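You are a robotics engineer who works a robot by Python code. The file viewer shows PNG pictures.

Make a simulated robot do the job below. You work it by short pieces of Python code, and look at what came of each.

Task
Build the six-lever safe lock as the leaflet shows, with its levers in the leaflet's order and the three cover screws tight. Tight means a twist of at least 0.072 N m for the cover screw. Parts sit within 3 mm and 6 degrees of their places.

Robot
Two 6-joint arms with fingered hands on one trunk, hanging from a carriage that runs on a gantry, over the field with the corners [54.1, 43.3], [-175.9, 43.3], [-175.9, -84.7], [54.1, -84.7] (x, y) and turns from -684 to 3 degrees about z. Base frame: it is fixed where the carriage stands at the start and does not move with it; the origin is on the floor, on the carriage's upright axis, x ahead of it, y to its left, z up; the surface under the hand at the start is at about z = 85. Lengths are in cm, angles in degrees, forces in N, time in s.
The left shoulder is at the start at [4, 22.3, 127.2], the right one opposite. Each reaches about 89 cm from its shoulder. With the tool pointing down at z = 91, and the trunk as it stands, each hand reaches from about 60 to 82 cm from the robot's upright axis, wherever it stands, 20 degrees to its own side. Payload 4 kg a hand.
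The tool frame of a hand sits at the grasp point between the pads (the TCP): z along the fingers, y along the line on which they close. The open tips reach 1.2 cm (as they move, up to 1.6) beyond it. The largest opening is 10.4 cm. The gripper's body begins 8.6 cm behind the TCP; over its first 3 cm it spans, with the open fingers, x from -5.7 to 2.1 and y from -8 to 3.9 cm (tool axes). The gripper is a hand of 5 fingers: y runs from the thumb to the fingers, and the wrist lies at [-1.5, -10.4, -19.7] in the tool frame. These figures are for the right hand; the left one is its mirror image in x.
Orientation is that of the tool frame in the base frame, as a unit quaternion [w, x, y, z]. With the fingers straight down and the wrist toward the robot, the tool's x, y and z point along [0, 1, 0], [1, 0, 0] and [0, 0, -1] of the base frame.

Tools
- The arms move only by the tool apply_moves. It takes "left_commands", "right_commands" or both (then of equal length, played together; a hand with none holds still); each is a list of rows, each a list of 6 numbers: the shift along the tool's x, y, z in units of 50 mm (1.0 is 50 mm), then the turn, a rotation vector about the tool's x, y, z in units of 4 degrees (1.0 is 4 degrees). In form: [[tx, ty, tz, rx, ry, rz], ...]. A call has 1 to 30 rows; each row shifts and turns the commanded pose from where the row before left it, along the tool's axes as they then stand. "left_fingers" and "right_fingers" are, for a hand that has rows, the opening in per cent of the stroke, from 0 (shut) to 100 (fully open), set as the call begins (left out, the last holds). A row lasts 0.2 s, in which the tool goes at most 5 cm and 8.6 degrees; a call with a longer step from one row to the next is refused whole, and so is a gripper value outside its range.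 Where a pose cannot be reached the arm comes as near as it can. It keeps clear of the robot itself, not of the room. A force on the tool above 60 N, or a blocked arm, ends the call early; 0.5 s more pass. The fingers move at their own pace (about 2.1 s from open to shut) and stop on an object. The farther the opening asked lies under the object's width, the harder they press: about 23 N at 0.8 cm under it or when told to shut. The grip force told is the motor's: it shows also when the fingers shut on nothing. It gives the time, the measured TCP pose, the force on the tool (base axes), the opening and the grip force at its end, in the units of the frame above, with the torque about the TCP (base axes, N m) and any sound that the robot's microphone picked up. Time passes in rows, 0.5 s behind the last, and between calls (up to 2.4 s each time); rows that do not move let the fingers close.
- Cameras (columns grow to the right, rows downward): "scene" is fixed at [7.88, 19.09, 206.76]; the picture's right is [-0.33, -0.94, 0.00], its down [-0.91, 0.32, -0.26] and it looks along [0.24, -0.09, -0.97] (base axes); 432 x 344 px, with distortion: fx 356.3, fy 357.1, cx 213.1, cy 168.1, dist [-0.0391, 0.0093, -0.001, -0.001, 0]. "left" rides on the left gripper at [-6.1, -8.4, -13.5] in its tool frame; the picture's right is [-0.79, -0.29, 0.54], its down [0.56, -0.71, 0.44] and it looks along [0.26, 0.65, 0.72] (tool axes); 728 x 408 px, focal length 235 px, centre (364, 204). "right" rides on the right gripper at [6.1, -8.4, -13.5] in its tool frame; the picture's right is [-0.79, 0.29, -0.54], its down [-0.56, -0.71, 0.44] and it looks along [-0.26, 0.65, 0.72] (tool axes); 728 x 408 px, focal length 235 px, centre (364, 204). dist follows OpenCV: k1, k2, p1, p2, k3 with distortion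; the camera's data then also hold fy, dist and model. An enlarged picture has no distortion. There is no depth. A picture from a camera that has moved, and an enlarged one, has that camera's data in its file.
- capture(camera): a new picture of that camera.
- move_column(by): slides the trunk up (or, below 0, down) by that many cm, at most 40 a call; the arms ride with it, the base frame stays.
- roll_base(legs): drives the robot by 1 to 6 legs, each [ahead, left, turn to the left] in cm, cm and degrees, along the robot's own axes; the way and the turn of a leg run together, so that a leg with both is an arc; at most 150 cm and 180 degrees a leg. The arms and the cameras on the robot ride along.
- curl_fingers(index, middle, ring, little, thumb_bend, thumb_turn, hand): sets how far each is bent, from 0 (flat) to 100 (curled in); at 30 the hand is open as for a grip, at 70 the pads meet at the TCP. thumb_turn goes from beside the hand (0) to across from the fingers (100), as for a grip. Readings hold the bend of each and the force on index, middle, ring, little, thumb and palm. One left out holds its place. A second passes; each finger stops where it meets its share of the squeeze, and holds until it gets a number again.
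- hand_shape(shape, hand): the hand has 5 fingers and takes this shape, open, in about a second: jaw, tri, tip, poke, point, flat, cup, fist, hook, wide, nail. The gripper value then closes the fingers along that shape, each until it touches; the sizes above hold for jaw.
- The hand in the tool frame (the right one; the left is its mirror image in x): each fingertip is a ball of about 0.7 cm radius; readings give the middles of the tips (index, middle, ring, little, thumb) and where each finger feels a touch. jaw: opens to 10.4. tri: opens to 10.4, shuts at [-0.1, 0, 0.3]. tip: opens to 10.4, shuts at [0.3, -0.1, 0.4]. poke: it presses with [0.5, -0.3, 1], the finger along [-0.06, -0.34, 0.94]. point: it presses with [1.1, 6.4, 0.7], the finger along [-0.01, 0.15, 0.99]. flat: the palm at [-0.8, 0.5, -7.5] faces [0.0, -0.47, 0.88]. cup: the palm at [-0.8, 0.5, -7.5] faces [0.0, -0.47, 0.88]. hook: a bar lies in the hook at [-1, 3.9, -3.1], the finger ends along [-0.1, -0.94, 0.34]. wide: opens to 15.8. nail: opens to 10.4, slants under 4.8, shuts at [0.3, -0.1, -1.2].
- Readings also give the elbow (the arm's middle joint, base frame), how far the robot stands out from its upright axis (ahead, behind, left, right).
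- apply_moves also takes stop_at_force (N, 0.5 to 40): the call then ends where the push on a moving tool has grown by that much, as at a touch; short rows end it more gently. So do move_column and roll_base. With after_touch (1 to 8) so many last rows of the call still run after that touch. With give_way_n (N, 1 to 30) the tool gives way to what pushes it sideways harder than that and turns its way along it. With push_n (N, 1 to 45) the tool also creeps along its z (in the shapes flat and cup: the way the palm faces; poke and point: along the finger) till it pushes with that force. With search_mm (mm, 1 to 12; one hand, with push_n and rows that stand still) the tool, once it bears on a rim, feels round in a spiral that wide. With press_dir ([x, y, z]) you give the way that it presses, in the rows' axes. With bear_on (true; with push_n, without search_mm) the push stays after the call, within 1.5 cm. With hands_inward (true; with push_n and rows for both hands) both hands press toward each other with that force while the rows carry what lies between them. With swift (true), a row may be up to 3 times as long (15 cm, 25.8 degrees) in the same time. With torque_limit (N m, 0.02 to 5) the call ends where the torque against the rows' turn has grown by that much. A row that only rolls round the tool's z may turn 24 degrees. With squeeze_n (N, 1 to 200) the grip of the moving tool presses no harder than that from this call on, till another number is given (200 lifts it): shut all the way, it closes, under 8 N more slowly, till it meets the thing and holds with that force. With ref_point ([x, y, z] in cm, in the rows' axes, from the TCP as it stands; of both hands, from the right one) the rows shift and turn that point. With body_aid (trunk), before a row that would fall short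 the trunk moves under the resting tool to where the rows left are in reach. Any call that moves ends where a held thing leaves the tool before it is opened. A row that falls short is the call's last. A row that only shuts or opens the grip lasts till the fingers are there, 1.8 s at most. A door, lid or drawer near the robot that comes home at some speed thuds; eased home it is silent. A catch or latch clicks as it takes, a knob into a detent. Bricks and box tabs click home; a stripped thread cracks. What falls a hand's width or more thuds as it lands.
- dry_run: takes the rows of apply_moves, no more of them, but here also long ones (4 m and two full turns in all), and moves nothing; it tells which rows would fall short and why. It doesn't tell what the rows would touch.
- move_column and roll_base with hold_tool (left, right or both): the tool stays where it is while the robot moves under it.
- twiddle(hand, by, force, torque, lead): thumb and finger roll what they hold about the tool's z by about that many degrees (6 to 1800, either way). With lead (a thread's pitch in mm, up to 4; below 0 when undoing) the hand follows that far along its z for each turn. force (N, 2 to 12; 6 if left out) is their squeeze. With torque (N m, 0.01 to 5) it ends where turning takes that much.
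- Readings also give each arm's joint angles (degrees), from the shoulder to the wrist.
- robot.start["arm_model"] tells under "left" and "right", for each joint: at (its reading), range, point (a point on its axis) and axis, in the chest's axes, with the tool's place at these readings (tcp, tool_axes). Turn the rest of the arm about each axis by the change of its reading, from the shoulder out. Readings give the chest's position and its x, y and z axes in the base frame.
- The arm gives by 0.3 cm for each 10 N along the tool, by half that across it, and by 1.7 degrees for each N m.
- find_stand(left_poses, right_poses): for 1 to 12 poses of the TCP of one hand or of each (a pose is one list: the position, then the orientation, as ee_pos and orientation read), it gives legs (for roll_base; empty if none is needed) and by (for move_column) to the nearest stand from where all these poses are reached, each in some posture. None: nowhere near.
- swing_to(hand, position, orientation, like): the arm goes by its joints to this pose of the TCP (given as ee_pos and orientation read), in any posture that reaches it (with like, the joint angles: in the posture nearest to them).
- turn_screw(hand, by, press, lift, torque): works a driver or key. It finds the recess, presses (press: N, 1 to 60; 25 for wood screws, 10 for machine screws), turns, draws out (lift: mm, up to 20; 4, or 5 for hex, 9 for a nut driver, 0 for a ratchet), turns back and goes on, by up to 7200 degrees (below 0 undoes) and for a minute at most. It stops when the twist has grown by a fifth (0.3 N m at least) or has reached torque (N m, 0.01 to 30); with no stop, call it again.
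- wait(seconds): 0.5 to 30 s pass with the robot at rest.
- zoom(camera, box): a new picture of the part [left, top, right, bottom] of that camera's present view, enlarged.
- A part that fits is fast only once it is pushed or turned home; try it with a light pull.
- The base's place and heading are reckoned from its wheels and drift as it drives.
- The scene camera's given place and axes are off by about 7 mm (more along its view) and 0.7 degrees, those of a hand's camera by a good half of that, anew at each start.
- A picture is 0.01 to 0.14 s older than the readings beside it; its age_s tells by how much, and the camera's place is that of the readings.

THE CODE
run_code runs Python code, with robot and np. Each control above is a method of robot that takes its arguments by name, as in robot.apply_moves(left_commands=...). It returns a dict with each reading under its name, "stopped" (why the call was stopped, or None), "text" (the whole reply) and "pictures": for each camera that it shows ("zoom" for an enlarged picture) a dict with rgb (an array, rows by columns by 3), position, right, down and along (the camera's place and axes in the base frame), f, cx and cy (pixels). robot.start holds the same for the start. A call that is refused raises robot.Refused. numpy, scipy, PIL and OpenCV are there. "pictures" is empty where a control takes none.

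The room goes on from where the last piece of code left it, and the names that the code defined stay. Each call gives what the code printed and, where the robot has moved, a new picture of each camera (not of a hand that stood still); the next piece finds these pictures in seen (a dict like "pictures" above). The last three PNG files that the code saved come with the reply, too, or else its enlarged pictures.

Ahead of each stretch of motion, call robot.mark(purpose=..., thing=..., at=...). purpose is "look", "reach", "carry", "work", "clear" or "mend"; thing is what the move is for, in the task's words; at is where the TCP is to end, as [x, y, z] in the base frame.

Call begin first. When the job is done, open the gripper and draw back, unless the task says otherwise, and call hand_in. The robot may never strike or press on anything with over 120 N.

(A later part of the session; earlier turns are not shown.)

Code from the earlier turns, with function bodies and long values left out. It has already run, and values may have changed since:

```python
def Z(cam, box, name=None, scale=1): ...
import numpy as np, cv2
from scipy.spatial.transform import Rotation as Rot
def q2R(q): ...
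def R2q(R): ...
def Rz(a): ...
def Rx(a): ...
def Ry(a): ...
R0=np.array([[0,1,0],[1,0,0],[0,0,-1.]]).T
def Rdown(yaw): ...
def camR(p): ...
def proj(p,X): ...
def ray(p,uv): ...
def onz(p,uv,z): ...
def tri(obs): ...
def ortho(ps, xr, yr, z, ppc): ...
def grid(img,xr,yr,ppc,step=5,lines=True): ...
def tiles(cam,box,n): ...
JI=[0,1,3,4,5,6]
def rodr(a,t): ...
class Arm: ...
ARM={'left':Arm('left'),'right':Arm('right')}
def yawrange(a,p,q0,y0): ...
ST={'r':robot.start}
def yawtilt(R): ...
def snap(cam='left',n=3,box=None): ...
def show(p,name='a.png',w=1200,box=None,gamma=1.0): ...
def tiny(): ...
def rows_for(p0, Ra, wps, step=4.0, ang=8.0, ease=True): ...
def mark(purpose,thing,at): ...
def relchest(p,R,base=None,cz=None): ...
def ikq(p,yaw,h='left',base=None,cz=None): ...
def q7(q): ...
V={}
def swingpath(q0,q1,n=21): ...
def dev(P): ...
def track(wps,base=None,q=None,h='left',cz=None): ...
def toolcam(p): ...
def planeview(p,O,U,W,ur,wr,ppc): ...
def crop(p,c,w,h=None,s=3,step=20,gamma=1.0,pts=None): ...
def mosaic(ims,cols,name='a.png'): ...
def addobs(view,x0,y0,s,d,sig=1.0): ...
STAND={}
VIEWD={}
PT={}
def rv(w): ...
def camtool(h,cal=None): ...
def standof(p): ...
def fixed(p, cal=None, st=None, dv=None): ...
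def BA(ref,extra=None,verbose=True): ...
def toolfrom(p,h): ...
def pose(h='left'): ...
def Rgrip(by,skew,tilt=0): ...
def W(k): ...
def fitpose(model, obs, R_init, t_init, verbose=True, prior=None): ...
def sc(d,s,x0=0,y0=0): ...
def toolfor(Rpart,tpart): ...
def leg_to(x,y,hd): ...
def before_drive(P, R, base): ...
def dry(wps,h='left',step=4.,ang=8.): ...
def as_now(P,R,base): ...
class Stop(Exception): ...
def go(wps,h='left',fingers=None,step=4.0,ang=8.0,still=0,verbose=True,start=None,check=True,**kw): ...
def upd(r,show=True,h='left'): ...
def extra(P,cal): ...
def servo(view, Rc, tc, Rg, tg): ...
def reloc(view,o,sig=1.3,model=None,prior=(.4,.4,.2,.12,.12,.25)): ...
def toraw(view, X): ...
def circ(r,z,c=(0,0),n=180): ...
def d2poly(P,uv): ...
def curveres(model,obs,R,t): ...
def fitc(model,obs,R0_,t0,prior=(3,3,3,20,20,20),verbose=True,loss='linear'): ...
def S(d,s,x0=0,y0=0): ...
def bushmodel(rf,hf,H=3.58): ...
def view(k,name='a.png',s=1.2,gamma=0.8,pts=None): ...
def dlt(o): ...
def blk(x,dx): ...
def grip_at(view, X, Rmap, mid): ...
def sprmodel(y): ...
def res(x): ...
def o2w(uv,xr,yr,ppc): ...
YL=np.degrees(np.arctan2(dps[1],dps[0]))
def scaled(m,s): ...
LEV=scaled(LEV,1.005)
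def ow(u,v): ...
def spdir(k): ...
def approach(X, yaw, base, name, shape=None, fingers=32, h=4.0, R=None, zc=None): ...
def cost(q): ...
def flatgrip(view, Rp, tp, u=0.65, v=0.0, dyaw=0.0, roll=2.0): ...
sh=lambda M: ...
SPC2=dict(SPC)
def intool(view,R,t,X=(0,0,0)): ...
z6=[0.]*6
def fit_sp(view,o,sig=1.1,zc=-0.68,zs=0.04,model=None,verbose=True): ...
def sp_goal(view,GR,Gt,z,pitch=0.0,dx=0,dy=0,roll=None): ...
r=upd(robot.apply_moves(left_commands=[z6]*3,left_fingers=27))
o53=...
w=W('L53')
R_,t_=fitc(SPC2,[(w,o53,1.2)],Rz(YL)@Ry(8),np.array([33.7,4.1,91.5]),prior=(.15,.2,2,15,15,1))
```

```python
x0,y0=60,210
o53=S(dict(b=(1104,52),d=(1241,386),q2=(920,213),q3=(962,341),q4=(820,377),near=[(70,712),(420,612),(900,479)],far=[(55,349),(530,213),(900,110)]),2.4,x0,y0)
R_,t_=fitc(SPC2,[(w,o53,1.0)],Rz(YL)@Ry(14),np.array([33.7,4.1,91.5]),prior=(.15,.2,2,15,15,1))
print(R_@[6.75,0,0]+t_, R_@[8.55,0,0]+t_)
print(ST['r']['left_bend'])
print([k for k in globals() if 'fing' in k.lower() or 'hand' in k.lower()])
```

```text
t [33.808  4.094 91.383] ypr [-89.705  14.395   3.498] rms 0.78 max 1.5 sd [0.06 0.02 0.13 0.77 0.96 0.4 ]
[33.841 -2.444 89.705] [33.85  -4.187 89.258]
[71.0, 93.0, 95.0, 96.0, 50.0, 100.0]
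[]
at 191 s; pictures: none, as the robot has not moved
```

```python
Pp,Rp=grip_at('L53',[33.72,2.67,90.2],Rdown(12),[-0.25,-0.1,-0.68]); print(Pp)
mark('work','spacer',Pp)
p,R=pose()
r=go([(p+[-0.1,0,0.5],R,0.5),(np.r_[Pp[0],1.3,91.6],Rdown(9)@Ry(-3),1.0),(np.r_[Pp[:2],91.3],Rp,0.7)],fingers=3,ang=3,still=1)
print(r['left_fingertips'],r['left_finger forces'])
V['L54']=snap('left',5,box=[320,175,560,400]); V['L54']['stand']=9; VIEWD['L54']=VIEWD['L53'].copy(); view('L54',s=1.0)
```

```text
[33.563  3.028 89.468]
t=192.5 stop=None pos=[33.8, 2.93, 91.4] ypr=[12.2  0.1 -0.6] F=[0.5, -0.3, 0.0] open=0.45 grip=0.1
  | stops so far: 1
[[-0.71, 0.68, -1.23], [1.01, -0.41, -4.7], [2.59, -0.74, -5.51], [4.23, -1.03, -6.21], [-0.07, -1.01, -1.28]] [0.0, 0.0, 0.0, 0.0, 0.1, 0.1]
at 192 s; pictures: scene, left, a.png
```

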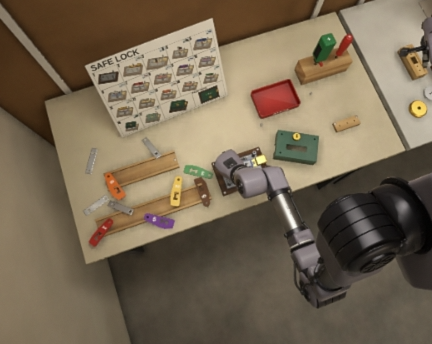

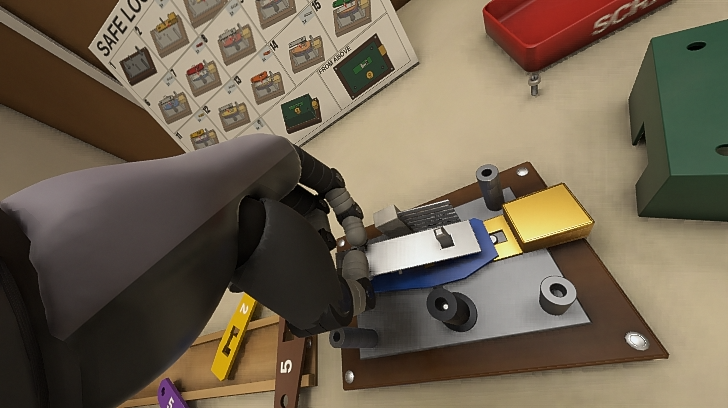

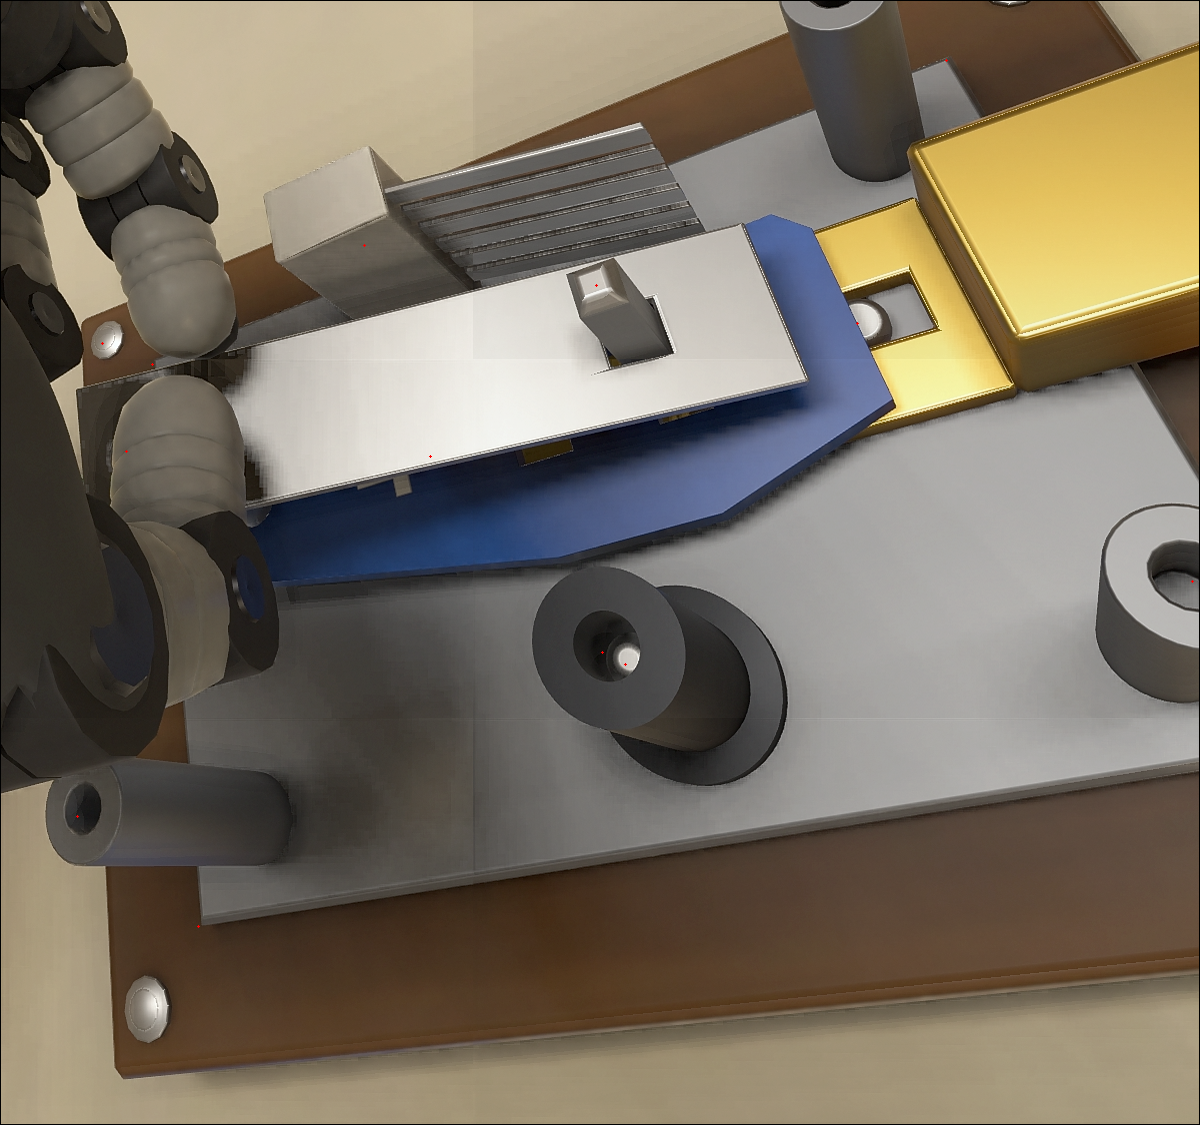

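```python
reloc('L54',dict(bushtop=(608,648),PL=(83,808),cNL=(202,920),wNL=(149,1009),wFL=(107,340),cFR=(947,61),stump=(597,283)))
w=W('L54')
o54=dict(a=(78,389),b=(744,224),d=(807,380),q2=(656,296),q3=(674,353),q4=(612,369),near=[(250,503),(600,427)],far=[(300,334),(500,285)])
R_,t_=fitc(SPC2,[(w,o54,1.2)],Rz(YL)@Ry(14),np.array([33.7,4.1,91.5]),prior=(.15,.2,2,15,15,1))
print(w['tp'])
crop(w,(170,450),240,240,s=4,step=20,gamma=0.6,pts=np.r_[proj(w,circ(0.45,0.17,n=24)@R_.T+t_),proj(w,PT['piv'])]).save('a.png')
```

```text
reloc L54 [ 0.12  -0.071  0.168 -0.014  0.046 -0.072] px [3.2 1.6 2.  2.6 0.4 0.8 2.4]
t [33.727  4.043 91.565] ypr [-89.353  15.667   2.538] rms 1.07 max 2.4 sd [0.02 0.02 0.04 0.6  1.03 0.27]
[34.069  2.915 91.477]
at 192 s; pictures: a.png
```

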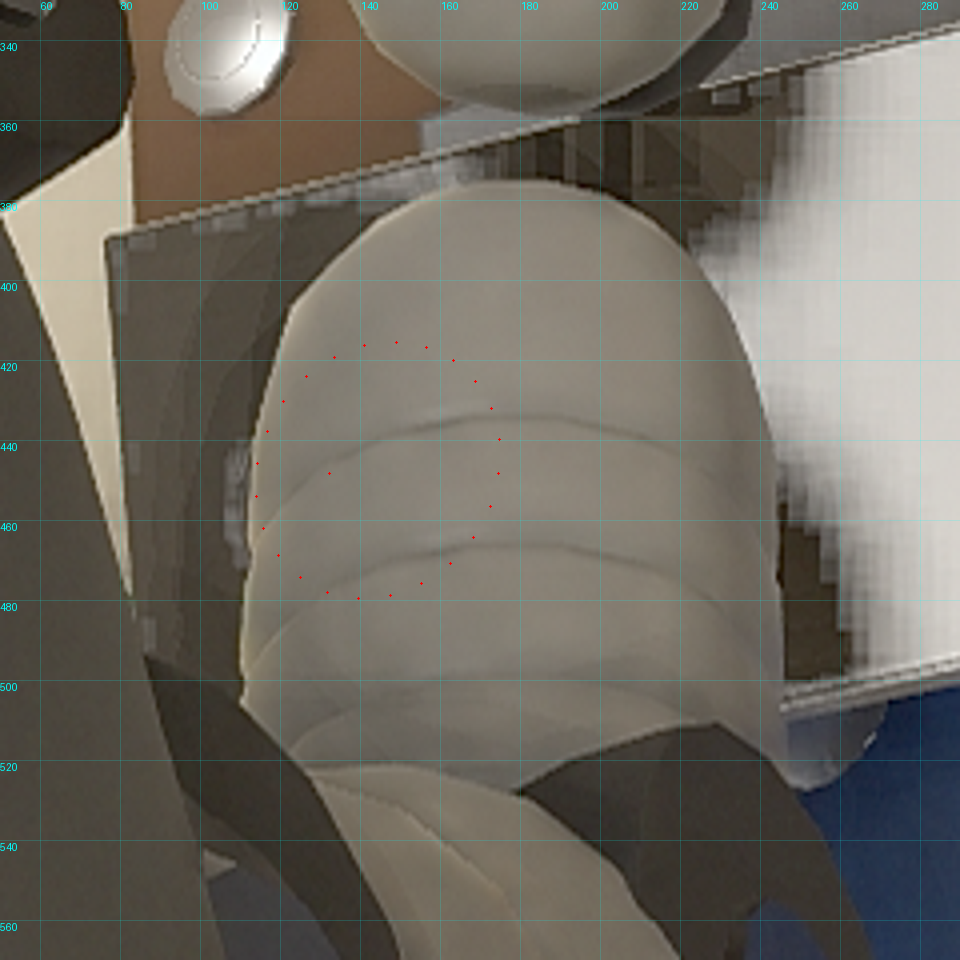

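```python
Pp,Rp=grip_at('L54',[33.72,2.67,90.2],Rdown(12),[-0.25,-0.1,-0.68]); print(Pp)
r=go([(np.r_[Pp[:2],90.9],Rp,0.4),(Pp,Rp,0.3)],stop_at_force=4)
print(r['left_fingertips'],r['left_finger forces'])
V['L55']=snap('left',5,box=[320,175,560,400]); V['L55']['stand']=9; VIEWD['L55']=VIEWD['L54'].copy(); view('L55',s=1.0)
```

```text
[33.648  3.007 89.352]
t=194.7 stop=None pos=[33.38, 2.8, 89.21] ypr=[12.2  0.2  0.1] F=[0.3, 0.1, 0.8] open=0.35 grip=0.0
  | left_touch: [-, [0.97, 0.49, -2.32], -, -, -]
  | stops so far: 1
[[-0.71, 0.68, -1.23], [1.01, -0.41, -4.7], [2.59, -0.74, -5.51], [4.23, -1.03, -6.21], [-0.09, -0.89, -1.37]] [0.0, 0.5, 0.1, 0.0, 0.0, 0.0]
at 195 s; pictures: scene, left, a.png
```

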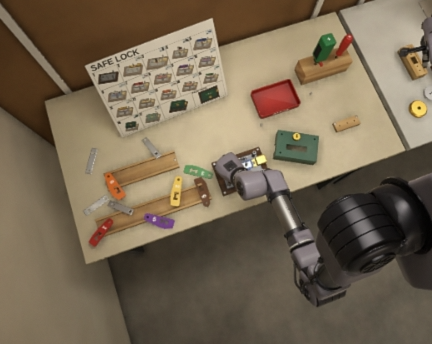

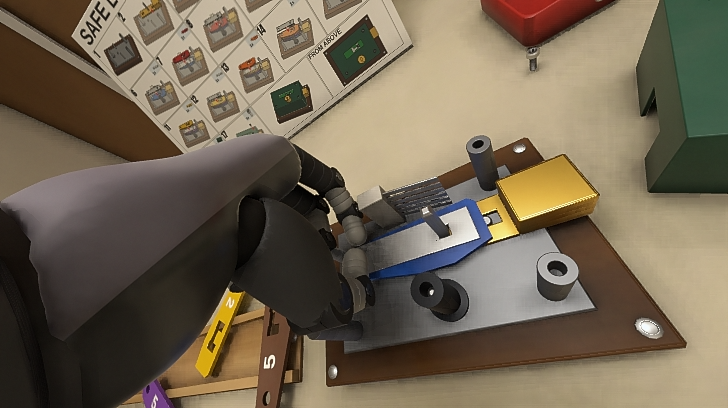

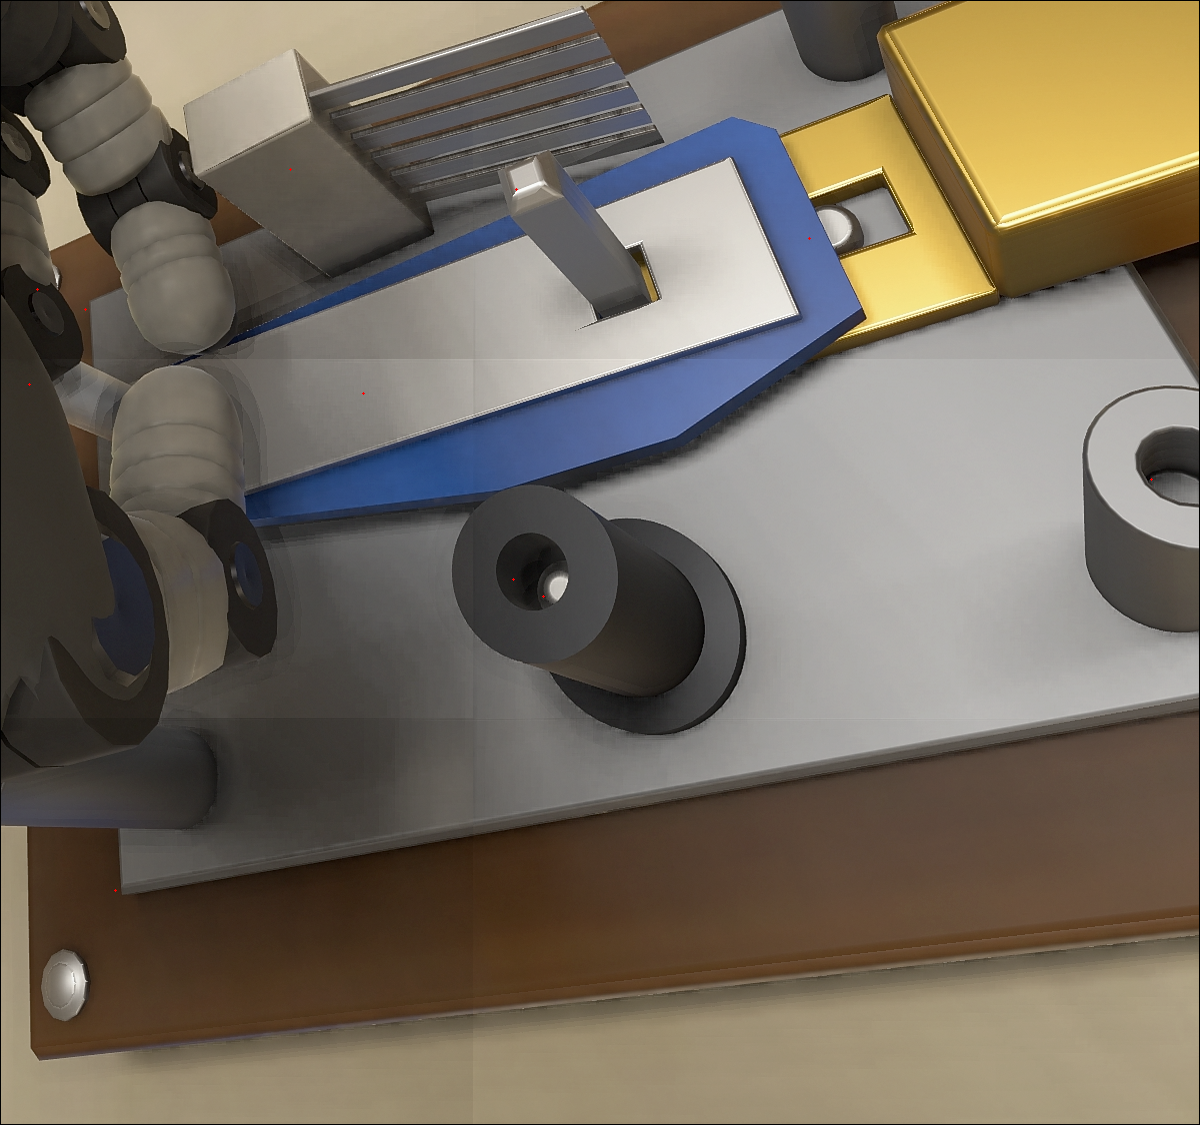

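```python
V['S24']=snap('scene',6,box=[72,130,220,255]); show(V['S24'],'a.png',w=1300,gamma=0.8); print(V['S24']['rgb'].shape)
```

```text
(748, 884, 3)
at 195 s; pictures: a.png
```

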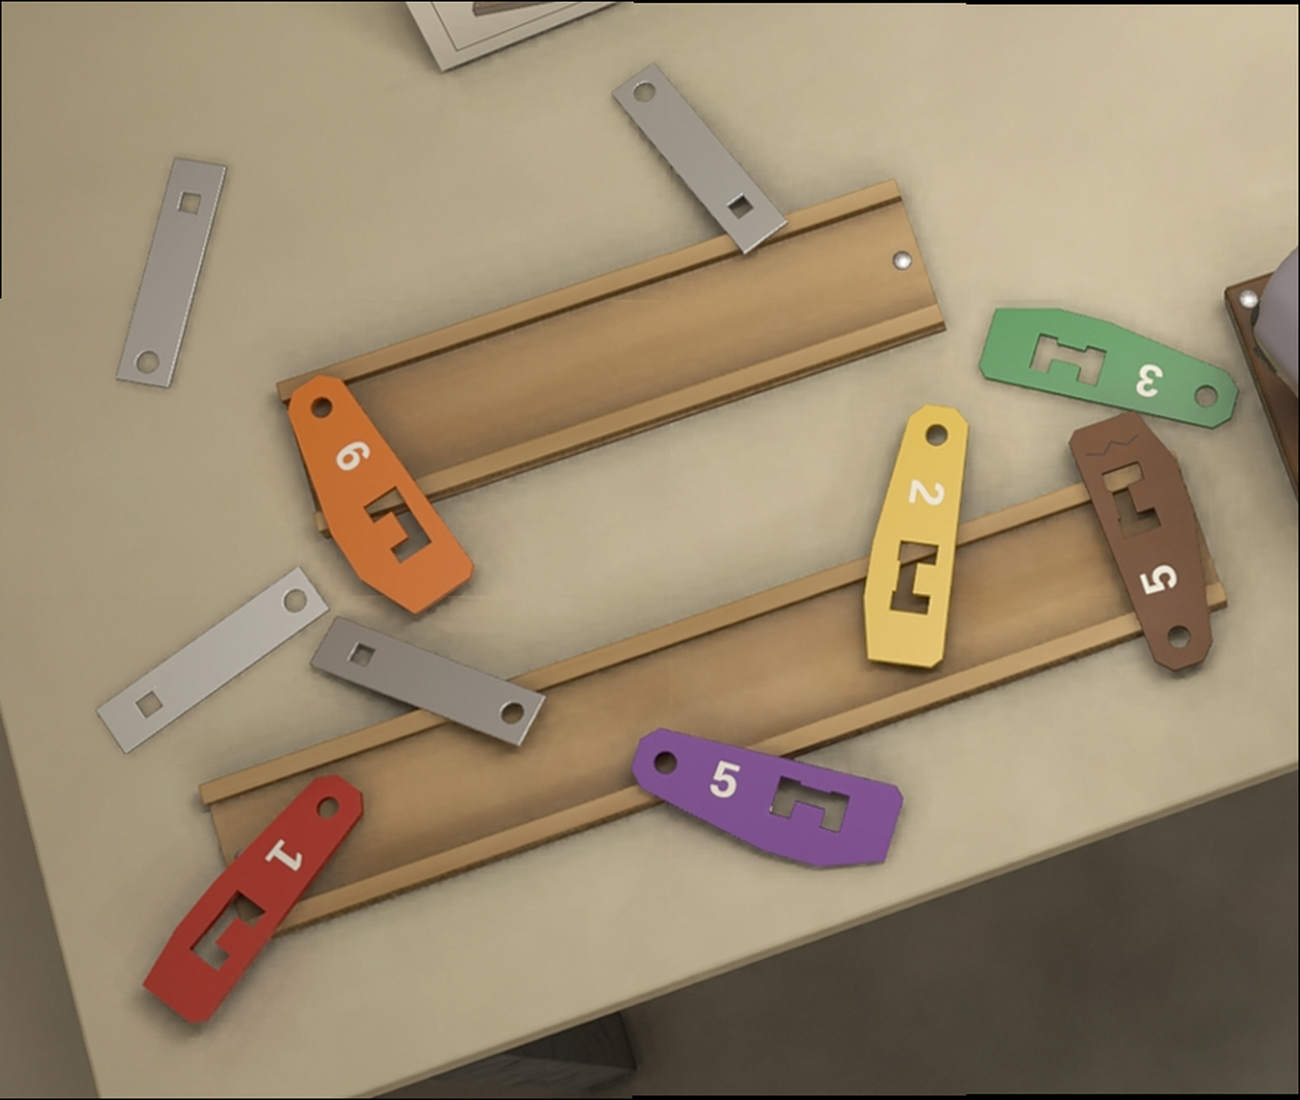

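```python
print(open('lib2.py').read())
ws=W('S24'); s_=1300/884
oR=S(dict(c=(327,807),p1=(314,777),p2=(337,775),p3=(362,792),p4=(362,812),t1=(208,1015),t2=(193,1022)),s_)
Rr,tr=fitc(LEV,[(ws,oR,1.0)],Rz(125)@Ry(12),np.array([31.3,47.8,87.4]),prior=(2,2,.3,4,4,10))
```

```text
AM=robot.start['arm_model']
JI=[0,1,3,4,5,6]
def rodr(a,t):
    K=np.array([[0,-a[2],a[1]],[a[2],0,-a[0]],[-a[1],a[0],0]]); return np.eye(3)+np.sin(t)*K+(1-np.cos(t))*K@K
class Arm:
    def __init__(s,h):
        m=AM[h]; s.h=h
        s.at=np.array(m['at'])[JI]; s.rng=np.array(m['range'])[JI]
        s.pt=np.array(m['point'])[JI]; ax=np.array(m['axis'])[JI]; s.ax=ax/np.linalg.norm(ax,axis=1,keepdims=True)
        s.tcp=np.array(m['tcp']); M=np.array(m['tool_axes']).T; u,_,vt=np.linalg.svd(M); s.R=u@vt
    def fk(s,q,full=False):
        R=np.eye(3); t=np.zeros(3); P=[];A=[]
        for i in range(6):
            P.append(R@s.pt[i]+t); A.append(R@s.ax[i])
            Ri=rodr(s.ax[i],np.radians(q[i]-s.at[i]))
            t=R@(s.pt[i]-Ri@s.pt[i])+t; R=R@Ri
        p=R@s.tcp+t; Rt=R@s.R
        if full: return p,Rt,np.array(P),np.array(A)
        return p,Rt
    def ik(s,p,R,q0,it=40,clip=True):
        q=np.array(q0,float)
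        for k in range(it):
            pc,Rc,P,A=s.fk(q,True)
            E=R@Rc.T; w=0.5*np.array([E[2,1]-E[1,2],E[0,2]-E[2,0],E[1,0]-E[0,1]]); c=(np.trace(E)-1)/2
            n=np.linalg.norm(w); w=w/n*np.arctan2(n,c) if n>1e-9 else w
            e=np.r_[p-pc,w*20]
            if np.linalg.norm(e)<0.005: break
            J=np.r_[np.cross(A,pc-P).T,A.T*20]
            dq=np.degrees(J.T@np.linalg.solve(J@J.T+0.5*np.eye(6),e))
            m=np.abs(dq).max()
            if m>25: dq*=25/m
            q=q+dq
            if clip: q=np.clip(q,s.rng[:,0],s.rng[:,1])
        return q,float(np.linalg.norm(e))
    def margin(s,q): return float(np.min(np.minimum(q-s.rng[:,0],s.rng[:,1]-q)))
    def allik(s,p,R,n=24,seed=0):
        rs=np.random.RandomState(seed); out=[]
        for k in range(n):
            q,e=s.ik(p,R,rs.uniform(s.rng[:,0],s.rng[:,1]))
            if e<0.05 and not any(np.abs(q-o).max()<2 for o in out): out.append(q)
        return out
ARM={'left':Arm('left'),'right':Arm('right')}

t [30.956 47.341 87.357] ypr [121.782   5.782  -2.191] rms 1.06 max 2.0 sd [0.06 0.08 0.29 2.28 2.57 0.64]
at 195 s; pictures: none, as the robot has not moved
```

```python
A_=ARM['left']; print(A_.rng.tolist())
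def qfor(p,R,base,cz=151.7):
    yaw=yawtilt(R)[0] if np.ndim(R) else R
    q,e,m=ikq(p,yaw,base=base,cz=cz)
    return q,e,m
def okq(q,e,m): return e<0.05 and m>4 and q[1]>-4
picks=dict(red=([31,47.8,88],-146),S2=([38.4,50.5,84.4],-160),purple=([28.3,34.5,88],-32),S5=([54.3,48,84.4],63),yellow=([36.8,21.3,87],-114),S1=([51.6,26.4,85],-68),orange=([46.2,43.6,87],-70),S3=([34.9,43,85],141),green=([35.7,10.8,86.5],148))
import time; t0=time.time(); out=[]
for hd in (0,-15,-30,-45):
  for bx in (-10,-3,4,11):
    for by in (-20,-12,-5,2,9,16):
        b=(bx,by,hd)
        l1=qfor([33.8,3.5,89.5],2,b); 
        if not okq(*l1): continue
        l2=qfor([33.8,0.4,92],7,b)
        if not okq(*l2): continue
        good=[k for k,(p,y) in picks.items() if okq(*qfor(p,y,b))]
        out.append((len(good),b,good,l2[0].round(0).tolist()))
out.sort(key=lambda x:-x[0])
for o in out[:14]: print(o)
print(time.time()-t0)
```

```text
[[-66.0, 170.0], [-23.0, 147.0], [2.0, 144.0], [-164.0, 164.0], [-115.0, 115.0], [-172.0, 172.0]]
(3, (-3, -20, -15), ['purple', 'yellow', 'green'], [-28.0, -3.0, 105.0, -21.0, -43.0, 31.0])
(2, (-10, -20, -15), ['purple', 'green'], [-18.0, 0.0, 98.0, -18.0, -47.0, 31.0])
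(2, (-10, -20, -30), ['purple', 'green'], [-32.0, 13.0, 103.0, -21.0, -46.0, 58.0])
(2, (-10, -12, -30), ['purple', 'yellow'], [-24.0, -0.0, 101.0, -29.0, -49.0, 51.0])
(2, (-3, -20, -30), ['purple', 'yellow'], [-41.0, 7.0, 107.0, -29.0, -41.0, 62.0])
(2, (4, -20, -30), ['purple', 'yellow'], [-50.0, 1.0, 108.0, -40.0, -34.0, 67.0])
(2, (-10, -12, -45), ['purple', 'yellow'], [-38.0, 11.0, 105.0, -31.0, -51.0, 76.0])
(2, (-3, -20, -45), ['purple', 'yellow'], [-54.0, 14.0, 105.0, -40.0, -40.0, 94.0])
(1, (-10, -5, -45), ['yellow'], [-29.0, 0.0, 102.0, -36.0, -54.0, 69.0])
(1, (-3, -12, -45), ['yellow'], [-45.0, 1.0, 107.0, -41.0, -46.0, 78.0])
(1, (4, -20, -45), ['yellow'], [-60.0, 5.0, 105.0, -54.0, -35.0, 100.0])
(0, (-10, -20, -45), [], [-48.0, 23.0, 103.0, -29.0, -44.0, 91.0])
12.784006595611572
at 195 s; pictures: none, as the robot has not moved
```

```python
def lever_grip(Rp,tp,u=0.65,v=-0.09,zt=0.70,dyaw=2.3):
    # map pose of the tool for a three-finger grip at the pivot end; zt = tool z of the lever's underside
    Rm=Rp@Rz(90+dyaw)@R0
    return Rp@[u,v,0]+tp-Rm@[0,0,zt],Rm
Rr=Rz(122)@Ry(11); tr=np.array([31.0,47.4,87.4])
Pg,Rg=lever_grip(Rr,tr); B=(0,14,0); print(Pg,yawtilt(Rg))
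q,e,m=ikq(Pg,-146,base=B); print(q,m); 
pr,Rr_=relchest(Pg,Rg,B); q2,e=A_.ik(pr,Rr_,q); print(q2,A_.margin(q2))
pr,Rr_=relchest(Pg+[0,0,5],Rg,B); q2,e=A_.ik(pr,Rr_,q); print(q2,A_.margin(q2))
```

```text
[30.667 48.102 87.963] [-145.742   -0.439   10.991]
[   7.585   12.781   70.559   31.509 -110.786 -148.708] 4.2135303510257955
[   4.556   17.868   73.49    44.859 -107.281 -152.992] 7.719289154415122
[   1.006   21.366   86.881   51.459 -113.557 -144.602] 1.4426173014488626
at 195 s; pictures: none, as the robot has not moved
```

```python
def qfull(P,R,base,cz=151.7):
    q,e,m=ikq(P,unw(yawtilt(R)[0],base[2]),base=base,cz=cz)
    pr,Rl=relchest(P,R,base,cz); q,e=A_.ik(pr,Rl,q)
    _,_,Pj,_=A_.fk(q,True); Bz=Rz(base[2]); Pw=Pj@Bz.T+[base[0],base[1],cz]
    return q,e,A_.margin(q),Pw
def unw(y,hd): return hd+((y-hd+180)%360-180)
def scan(poses,hds=(0,-15,-30),xs=range(-16,17,4),ys=range(-30,31,5),ref=None,cz=151.7,top=8):
    out=[]
    for hd in hds:
      for bx in xs:
        for by in ys:
            b=(bx,by,hd); pr,_=relchest(poses[0][0],R0,b,cz)
            if not(10<pr[0]<55 and 18<pr[1]<58): continue
            mm=99; ym=0
            for P,R in poses:
                q,e,m,Pw=qfull(P,R,b,cz)
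                mm=min(mm,m if e<0.05 else -9,(q[1]+5)*2); ym=max(ym,Pw[:,1].max())
                if mm<5: break
            if mm>=5 and ym<63: out.append((round(mm),b,round(ym),q.round(0).tolist()))
    out.sort(key=lambda o:-min(o[0],16)+(0.15*np.hypot(o[1][0]-ref[0],o[1][1]-ref[1])+0.05*abs(o[1][2]-ref[2]) if ref else 0))
    for o in out[:top]: print(o)
scan([(Pg,Rg),(Pg+[0,0,8],Rdown(-146))],ref=(0,-26,0),ys=range(0,31,5))
```

```text
(16, (0, 5, -15), 57, [-18.0, 53.0, 67.0, -101.0, 93.0, 24.0])
(27, (8, 5, -15), 59, [-39.0, 60.0, 79.0, -91.0, 79.0, 25.0])
(18, (0, 10, -15), 56, [-21.0, 47.0, 99.0, 75.0, -97.0, -126.0])
(19, (4, 15, -15), 60, [-27.0, 42.0, 109.0, 70.0, -96.0, -119.0])
(21, (-4, 10, -30), 60, [-41.0, 61.0, 72.0, -78.0, 74.0, 27.0])
(25, (8, 15, -15), 62, [-35.0, 45.0, 115.0, 71.0, -90.0, -118.0])
(20, (-8, 10, -30), 59, [-30.0, 59.0, 64.0, -84.0, 82.0, 26.0])
(29, (-4, 15, -30), 63, [-37.0, 58.0, 78.0, -85.0, 75.0, 36.0])
at 195 s; pictures: none, as the robot has not moved
```

```python
def qnow(): return np.array(ST['r']['left_joint angles'])[JI]
def trk(q,wps,base,cz=None,pr=True):
    mm=99; j2=99; em=0; ym=-99; mx=0
    cz=ST['r']['chest position'][2] if cz is None else cz
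    for P,R in [w[:2] for w in wps]:
        p1,R1=relchest(P,R,base,cz); p0,Ra=A_.fk(q); v=Rot.from_matrix(Ra.T@R1).as_rotvec()
        n=int(max(np.linalg.norm(p1-p0)/3,np.degrees(np.linalg.norm(v))/8))+1
        for i in range(1,n+1):
            qn,e=A_.ik(p0+(p1-p0)*i/n,Ra@Rot.from_rotvec(v*i/n).as_matrix(),q,it=20); mx=max(mx,np.abs(qn-q).max()); q=qn
            mm=min(mm,A_.margin(q)); j2=min(j2,q[1]); em=max(em,e)
            Pj=A_.fk(q,True)[2]; ym=max(ym,(Pj@Rz(base[2]).T)[:,1].max()+base[1])
    if pr: print('q',q.round(0),'margin %.0f J2min %.0f err %.2f ymax %.0f maxstep %.0f'%(mm,j2,em,ym,mx))
    return q
b0=ST['r']['robot x, y, heading']; p,R=pose()
B=(2,11,-15)
Pm=Pg+[2,-1,8]; 
P1,R1=before_drive(Pm,Rdown(-85),B); print(P1,yawtilt(R1))
q=trk(qnow(),[(p+[0,0,4],R),(P1,R1)],b0)
q=trk(q,[(Pg+Rg@[0,0,-4],Rg),(Pg,Rg)],B)
```

```text
[20.029 17.209 95.963] [-70.   0.   0.]
q [-45.  65. 106. 101. -39. -86.] margin 21 J2min -2 err 0.00 ymax 28 maxstep 13
q [ -20.   39.   85.   73.  -89. -146.] margin 24 J2min 39 err 0.00 ymax 63 maxstep 8
at 195 s; pictures: none, as the robot has not moved
```

```python
SID=[10]
def newstand():
    SID[0]+=1; STAND[SID[0]]=np.zeros(3); return SID[0]
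def look(name,box=[330,195,540,330],n=6,s=1.05,like=None,gamma=0.8):
    V[name]=snap('left',n,box=box); V[name]['stand']=SID[0]; STAND.setdefault(SID[0],np.zeros(3))
    if like: VIEWD[name]=VIEWD[like].copy()
    view(name,s=s,gamma=gamma)
def drive(B):
    r=upd(robot.roll_base(legs=[leg_to(*B)])); print('base',r['robot x, y, heading']); newstand()
    if r['stopped']: raise Stop(r['stopped'])
    return r
p,R=pose(); mark('clear','spacer',p+[0,0,6.3])
r=go([(p+[0,0,3.2],R,1.6),(p+[-0.5,1.5,6.3],Rdown(-15),2.5)])
mark('reach','red lever',Pg)
upd(robot.hand_shape(shape='tri',hand='left'),False)
drive(B)
Ph=Pg+Rg@[0,0,-3.6]
p,R=pose()
q=trk(qnow(),[(Ph+[1.5,-2.5,2.5],Rdown(-128)),(Ph,Rg)],ST['r']['robot x, y, heading'])
r=go([(Ph+[1.5,-2.5,2.5],Rdown(-128)),(Ph,Rg,1.5)],fingers=38,still=1,ang=8.3)
print(r['left_fingertips'],r['left_joint angles'])
look('L56',box=[330,170,560,340],n=5,s=1.1)
```

```text
t=196.5 stop=None pos=[33.12, 4.35, 95.75] ypr=[-15.4   0.1   0.1] F=[0.1, 0.1, 0.6] open=0.37 grip=0.0
  | stops so far: 1
t=199.9 stop=None pos=[42.18, 31.19, 95.55] ypr=[-30.2   0.1  -0.1] F=[-0.1, -0.4, -0.6] open=9.99 grip=0.0
  | stops so far: 1
base [2.15, 11.18, -14.7]
q [ -25.   45.   93.   79.  -86. -141.] margin 29 J2min 19 err 0.00 ymax 58 maxstep 9
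t=203.6 stop=None pos=[30.3, 48.93, 91.61] ypr=[-145.8   -0.6   11.1] F=[0.4, 0.2, -0.3] open=3.85 grip=0.0
  | stops so far: 1
[[-0.76, 2.71, 0.4], [1.03, 2.68, 0.48], [2.59, -0.74, -5.51], [4.23, -1.03, -6.21], [-0.04, -2.81, 0.32]] [-25.6, 46.2, 0.0, 92.4, 80.4, -85.8, -141.3]
at 204 s; pictures: scene, right, left, a.png
```

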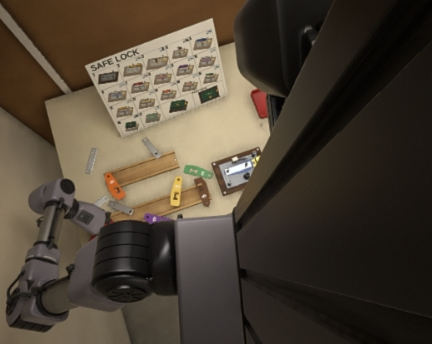

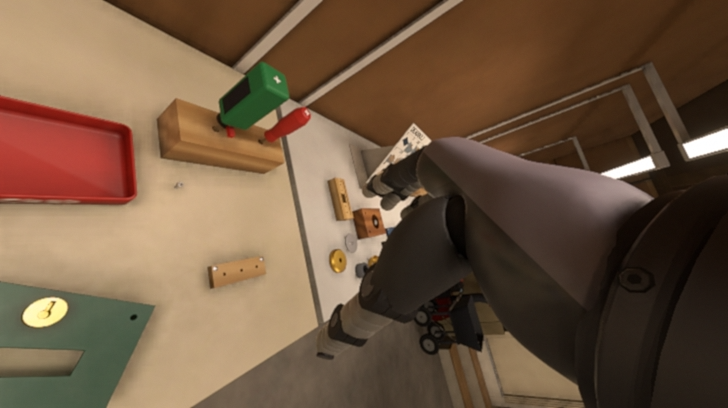

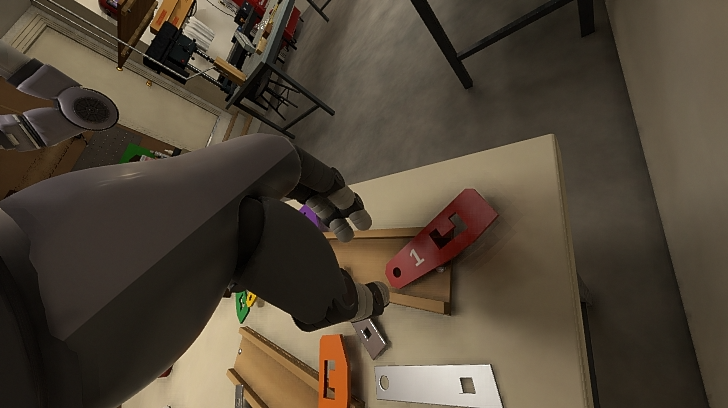

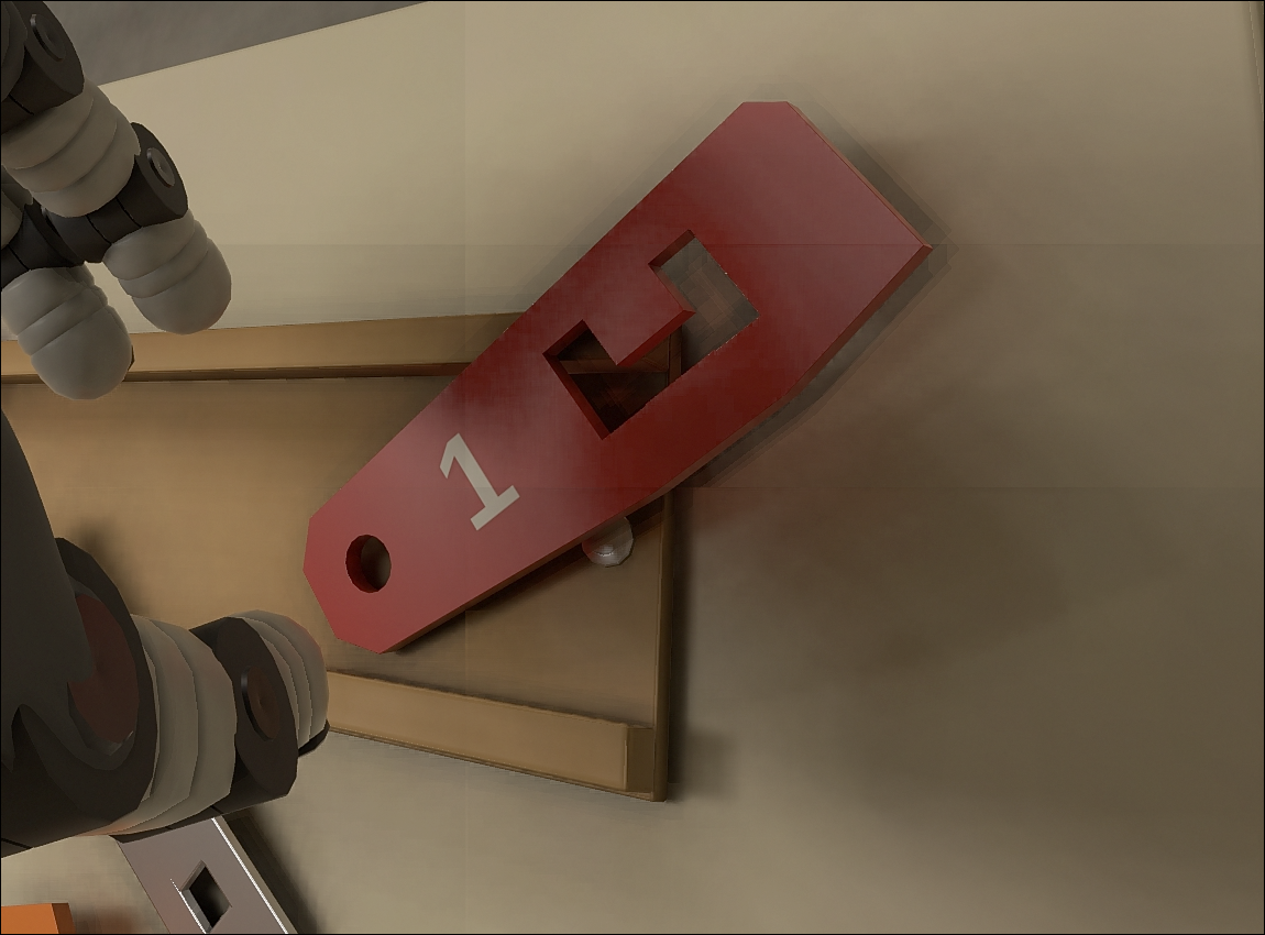

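```python
oR56=S(dict(c=(369,563),p1=(381,653),p2=(336,637),p3=(304,571),p4=(309,520),t1=(743,102),t2=(788,102),tail=[(927,245)]),1.1)
w=W('L56')
Rr,tr=fitc(LEV,[(w,oR56,1.2)],Rz(122),np.array([31.0,47.4,86.4]),prior=(2,2,2,20,20,10))
print(Rr@[9.18,0,0]+tr)
R2_,t2_=fitc(LEV,[(w,oR56,1.2),(ws,oR,4.0)],Rr,tr,prior=(2,2,2,20,20,10))
crop(w,(560,350),640,560,s=1.9,step=0,gamma=0.6,pts=proj(w,np.r_[np.array([LEV[k] for k in ('p1','p2','p3','p4','t1','t2')]),LEV['hole'][::10]]@Rr.T+tr)).save('a.png')
```

```text
t [30.634 48.036 85.923] ypr [125.235  -6.074  10.014] rms 0.56 max 1.2 sd [0.01 0.04 0.05 1.06 1.21 0.67]
[25.367 55.492 86.894]
t [30.633 48.018 85.901] ypr [125.4    -5.76   10.186] rms 1.47 max 3.4 sd [0.01 0.02 0.03 0.76 0.85 0.45]
at 204 s; pictures: a.png
```

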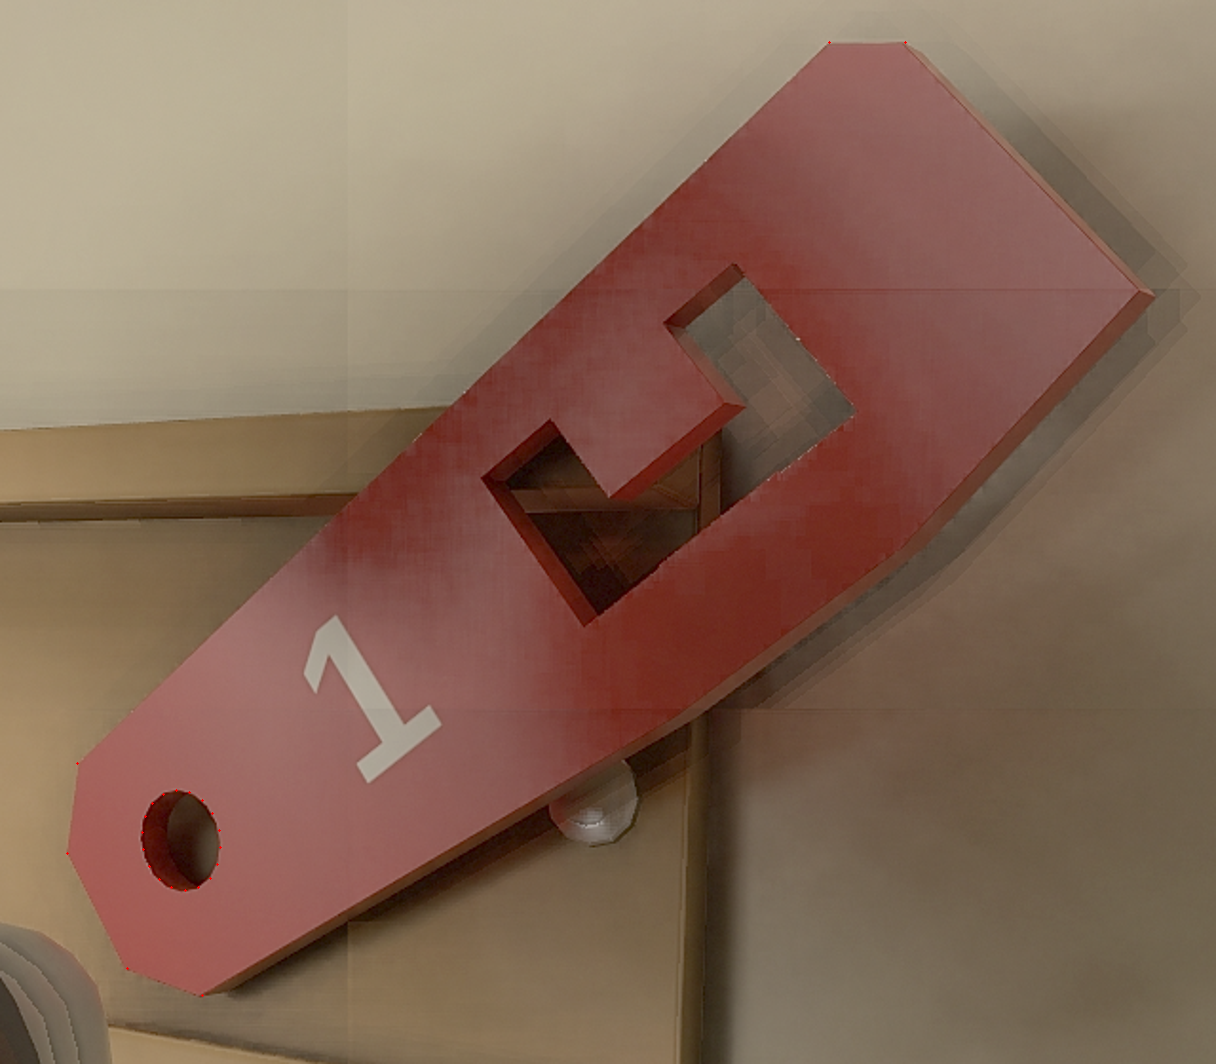

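```python
crop(w,(560,640),200,200,s=5,step=20,gamma=0.6).save('a.png')
crop(w,(520,330),260,200,s=4.5,step=20,gamma=0.45).save('b.png')
print(w['position'])
for z in (86.3,86.5):
    print(z,[onz(w,np.array(uv)/1.1,z)[0].round(2).tolist() for uv in [(100,335),(520,313),(100,371),(470,364),(335,672),(630,724),(330,724),(627,790)]])
```

```text
[ 32.1    60.719 103.367]
86.3 [[26.71, 40.7, 86.3], [26.79, 50.4, 86.3], [27.47, 40.89, 86.3], [27.56, 49.58, 86.3], [32.38, 47.61, 86.3], [32.39, 52.42, 86.3], [33.13, 47.62, 86.3], [33.18, 52.42, 86.3]]
86.5 [[26.77, 40.93, 86.5], [26.85, 50.52, 86.5], [27.52, 41.12, 86.5], [27.62, 49.71, 86.5], [32.38, 47.76, 86.5], [32.39, 52.52, 86.5], [33.12, 47.78, 86.5], [33.16, 52.51, 86.5]]
at 204 s; pictures: a.png, b.png
```

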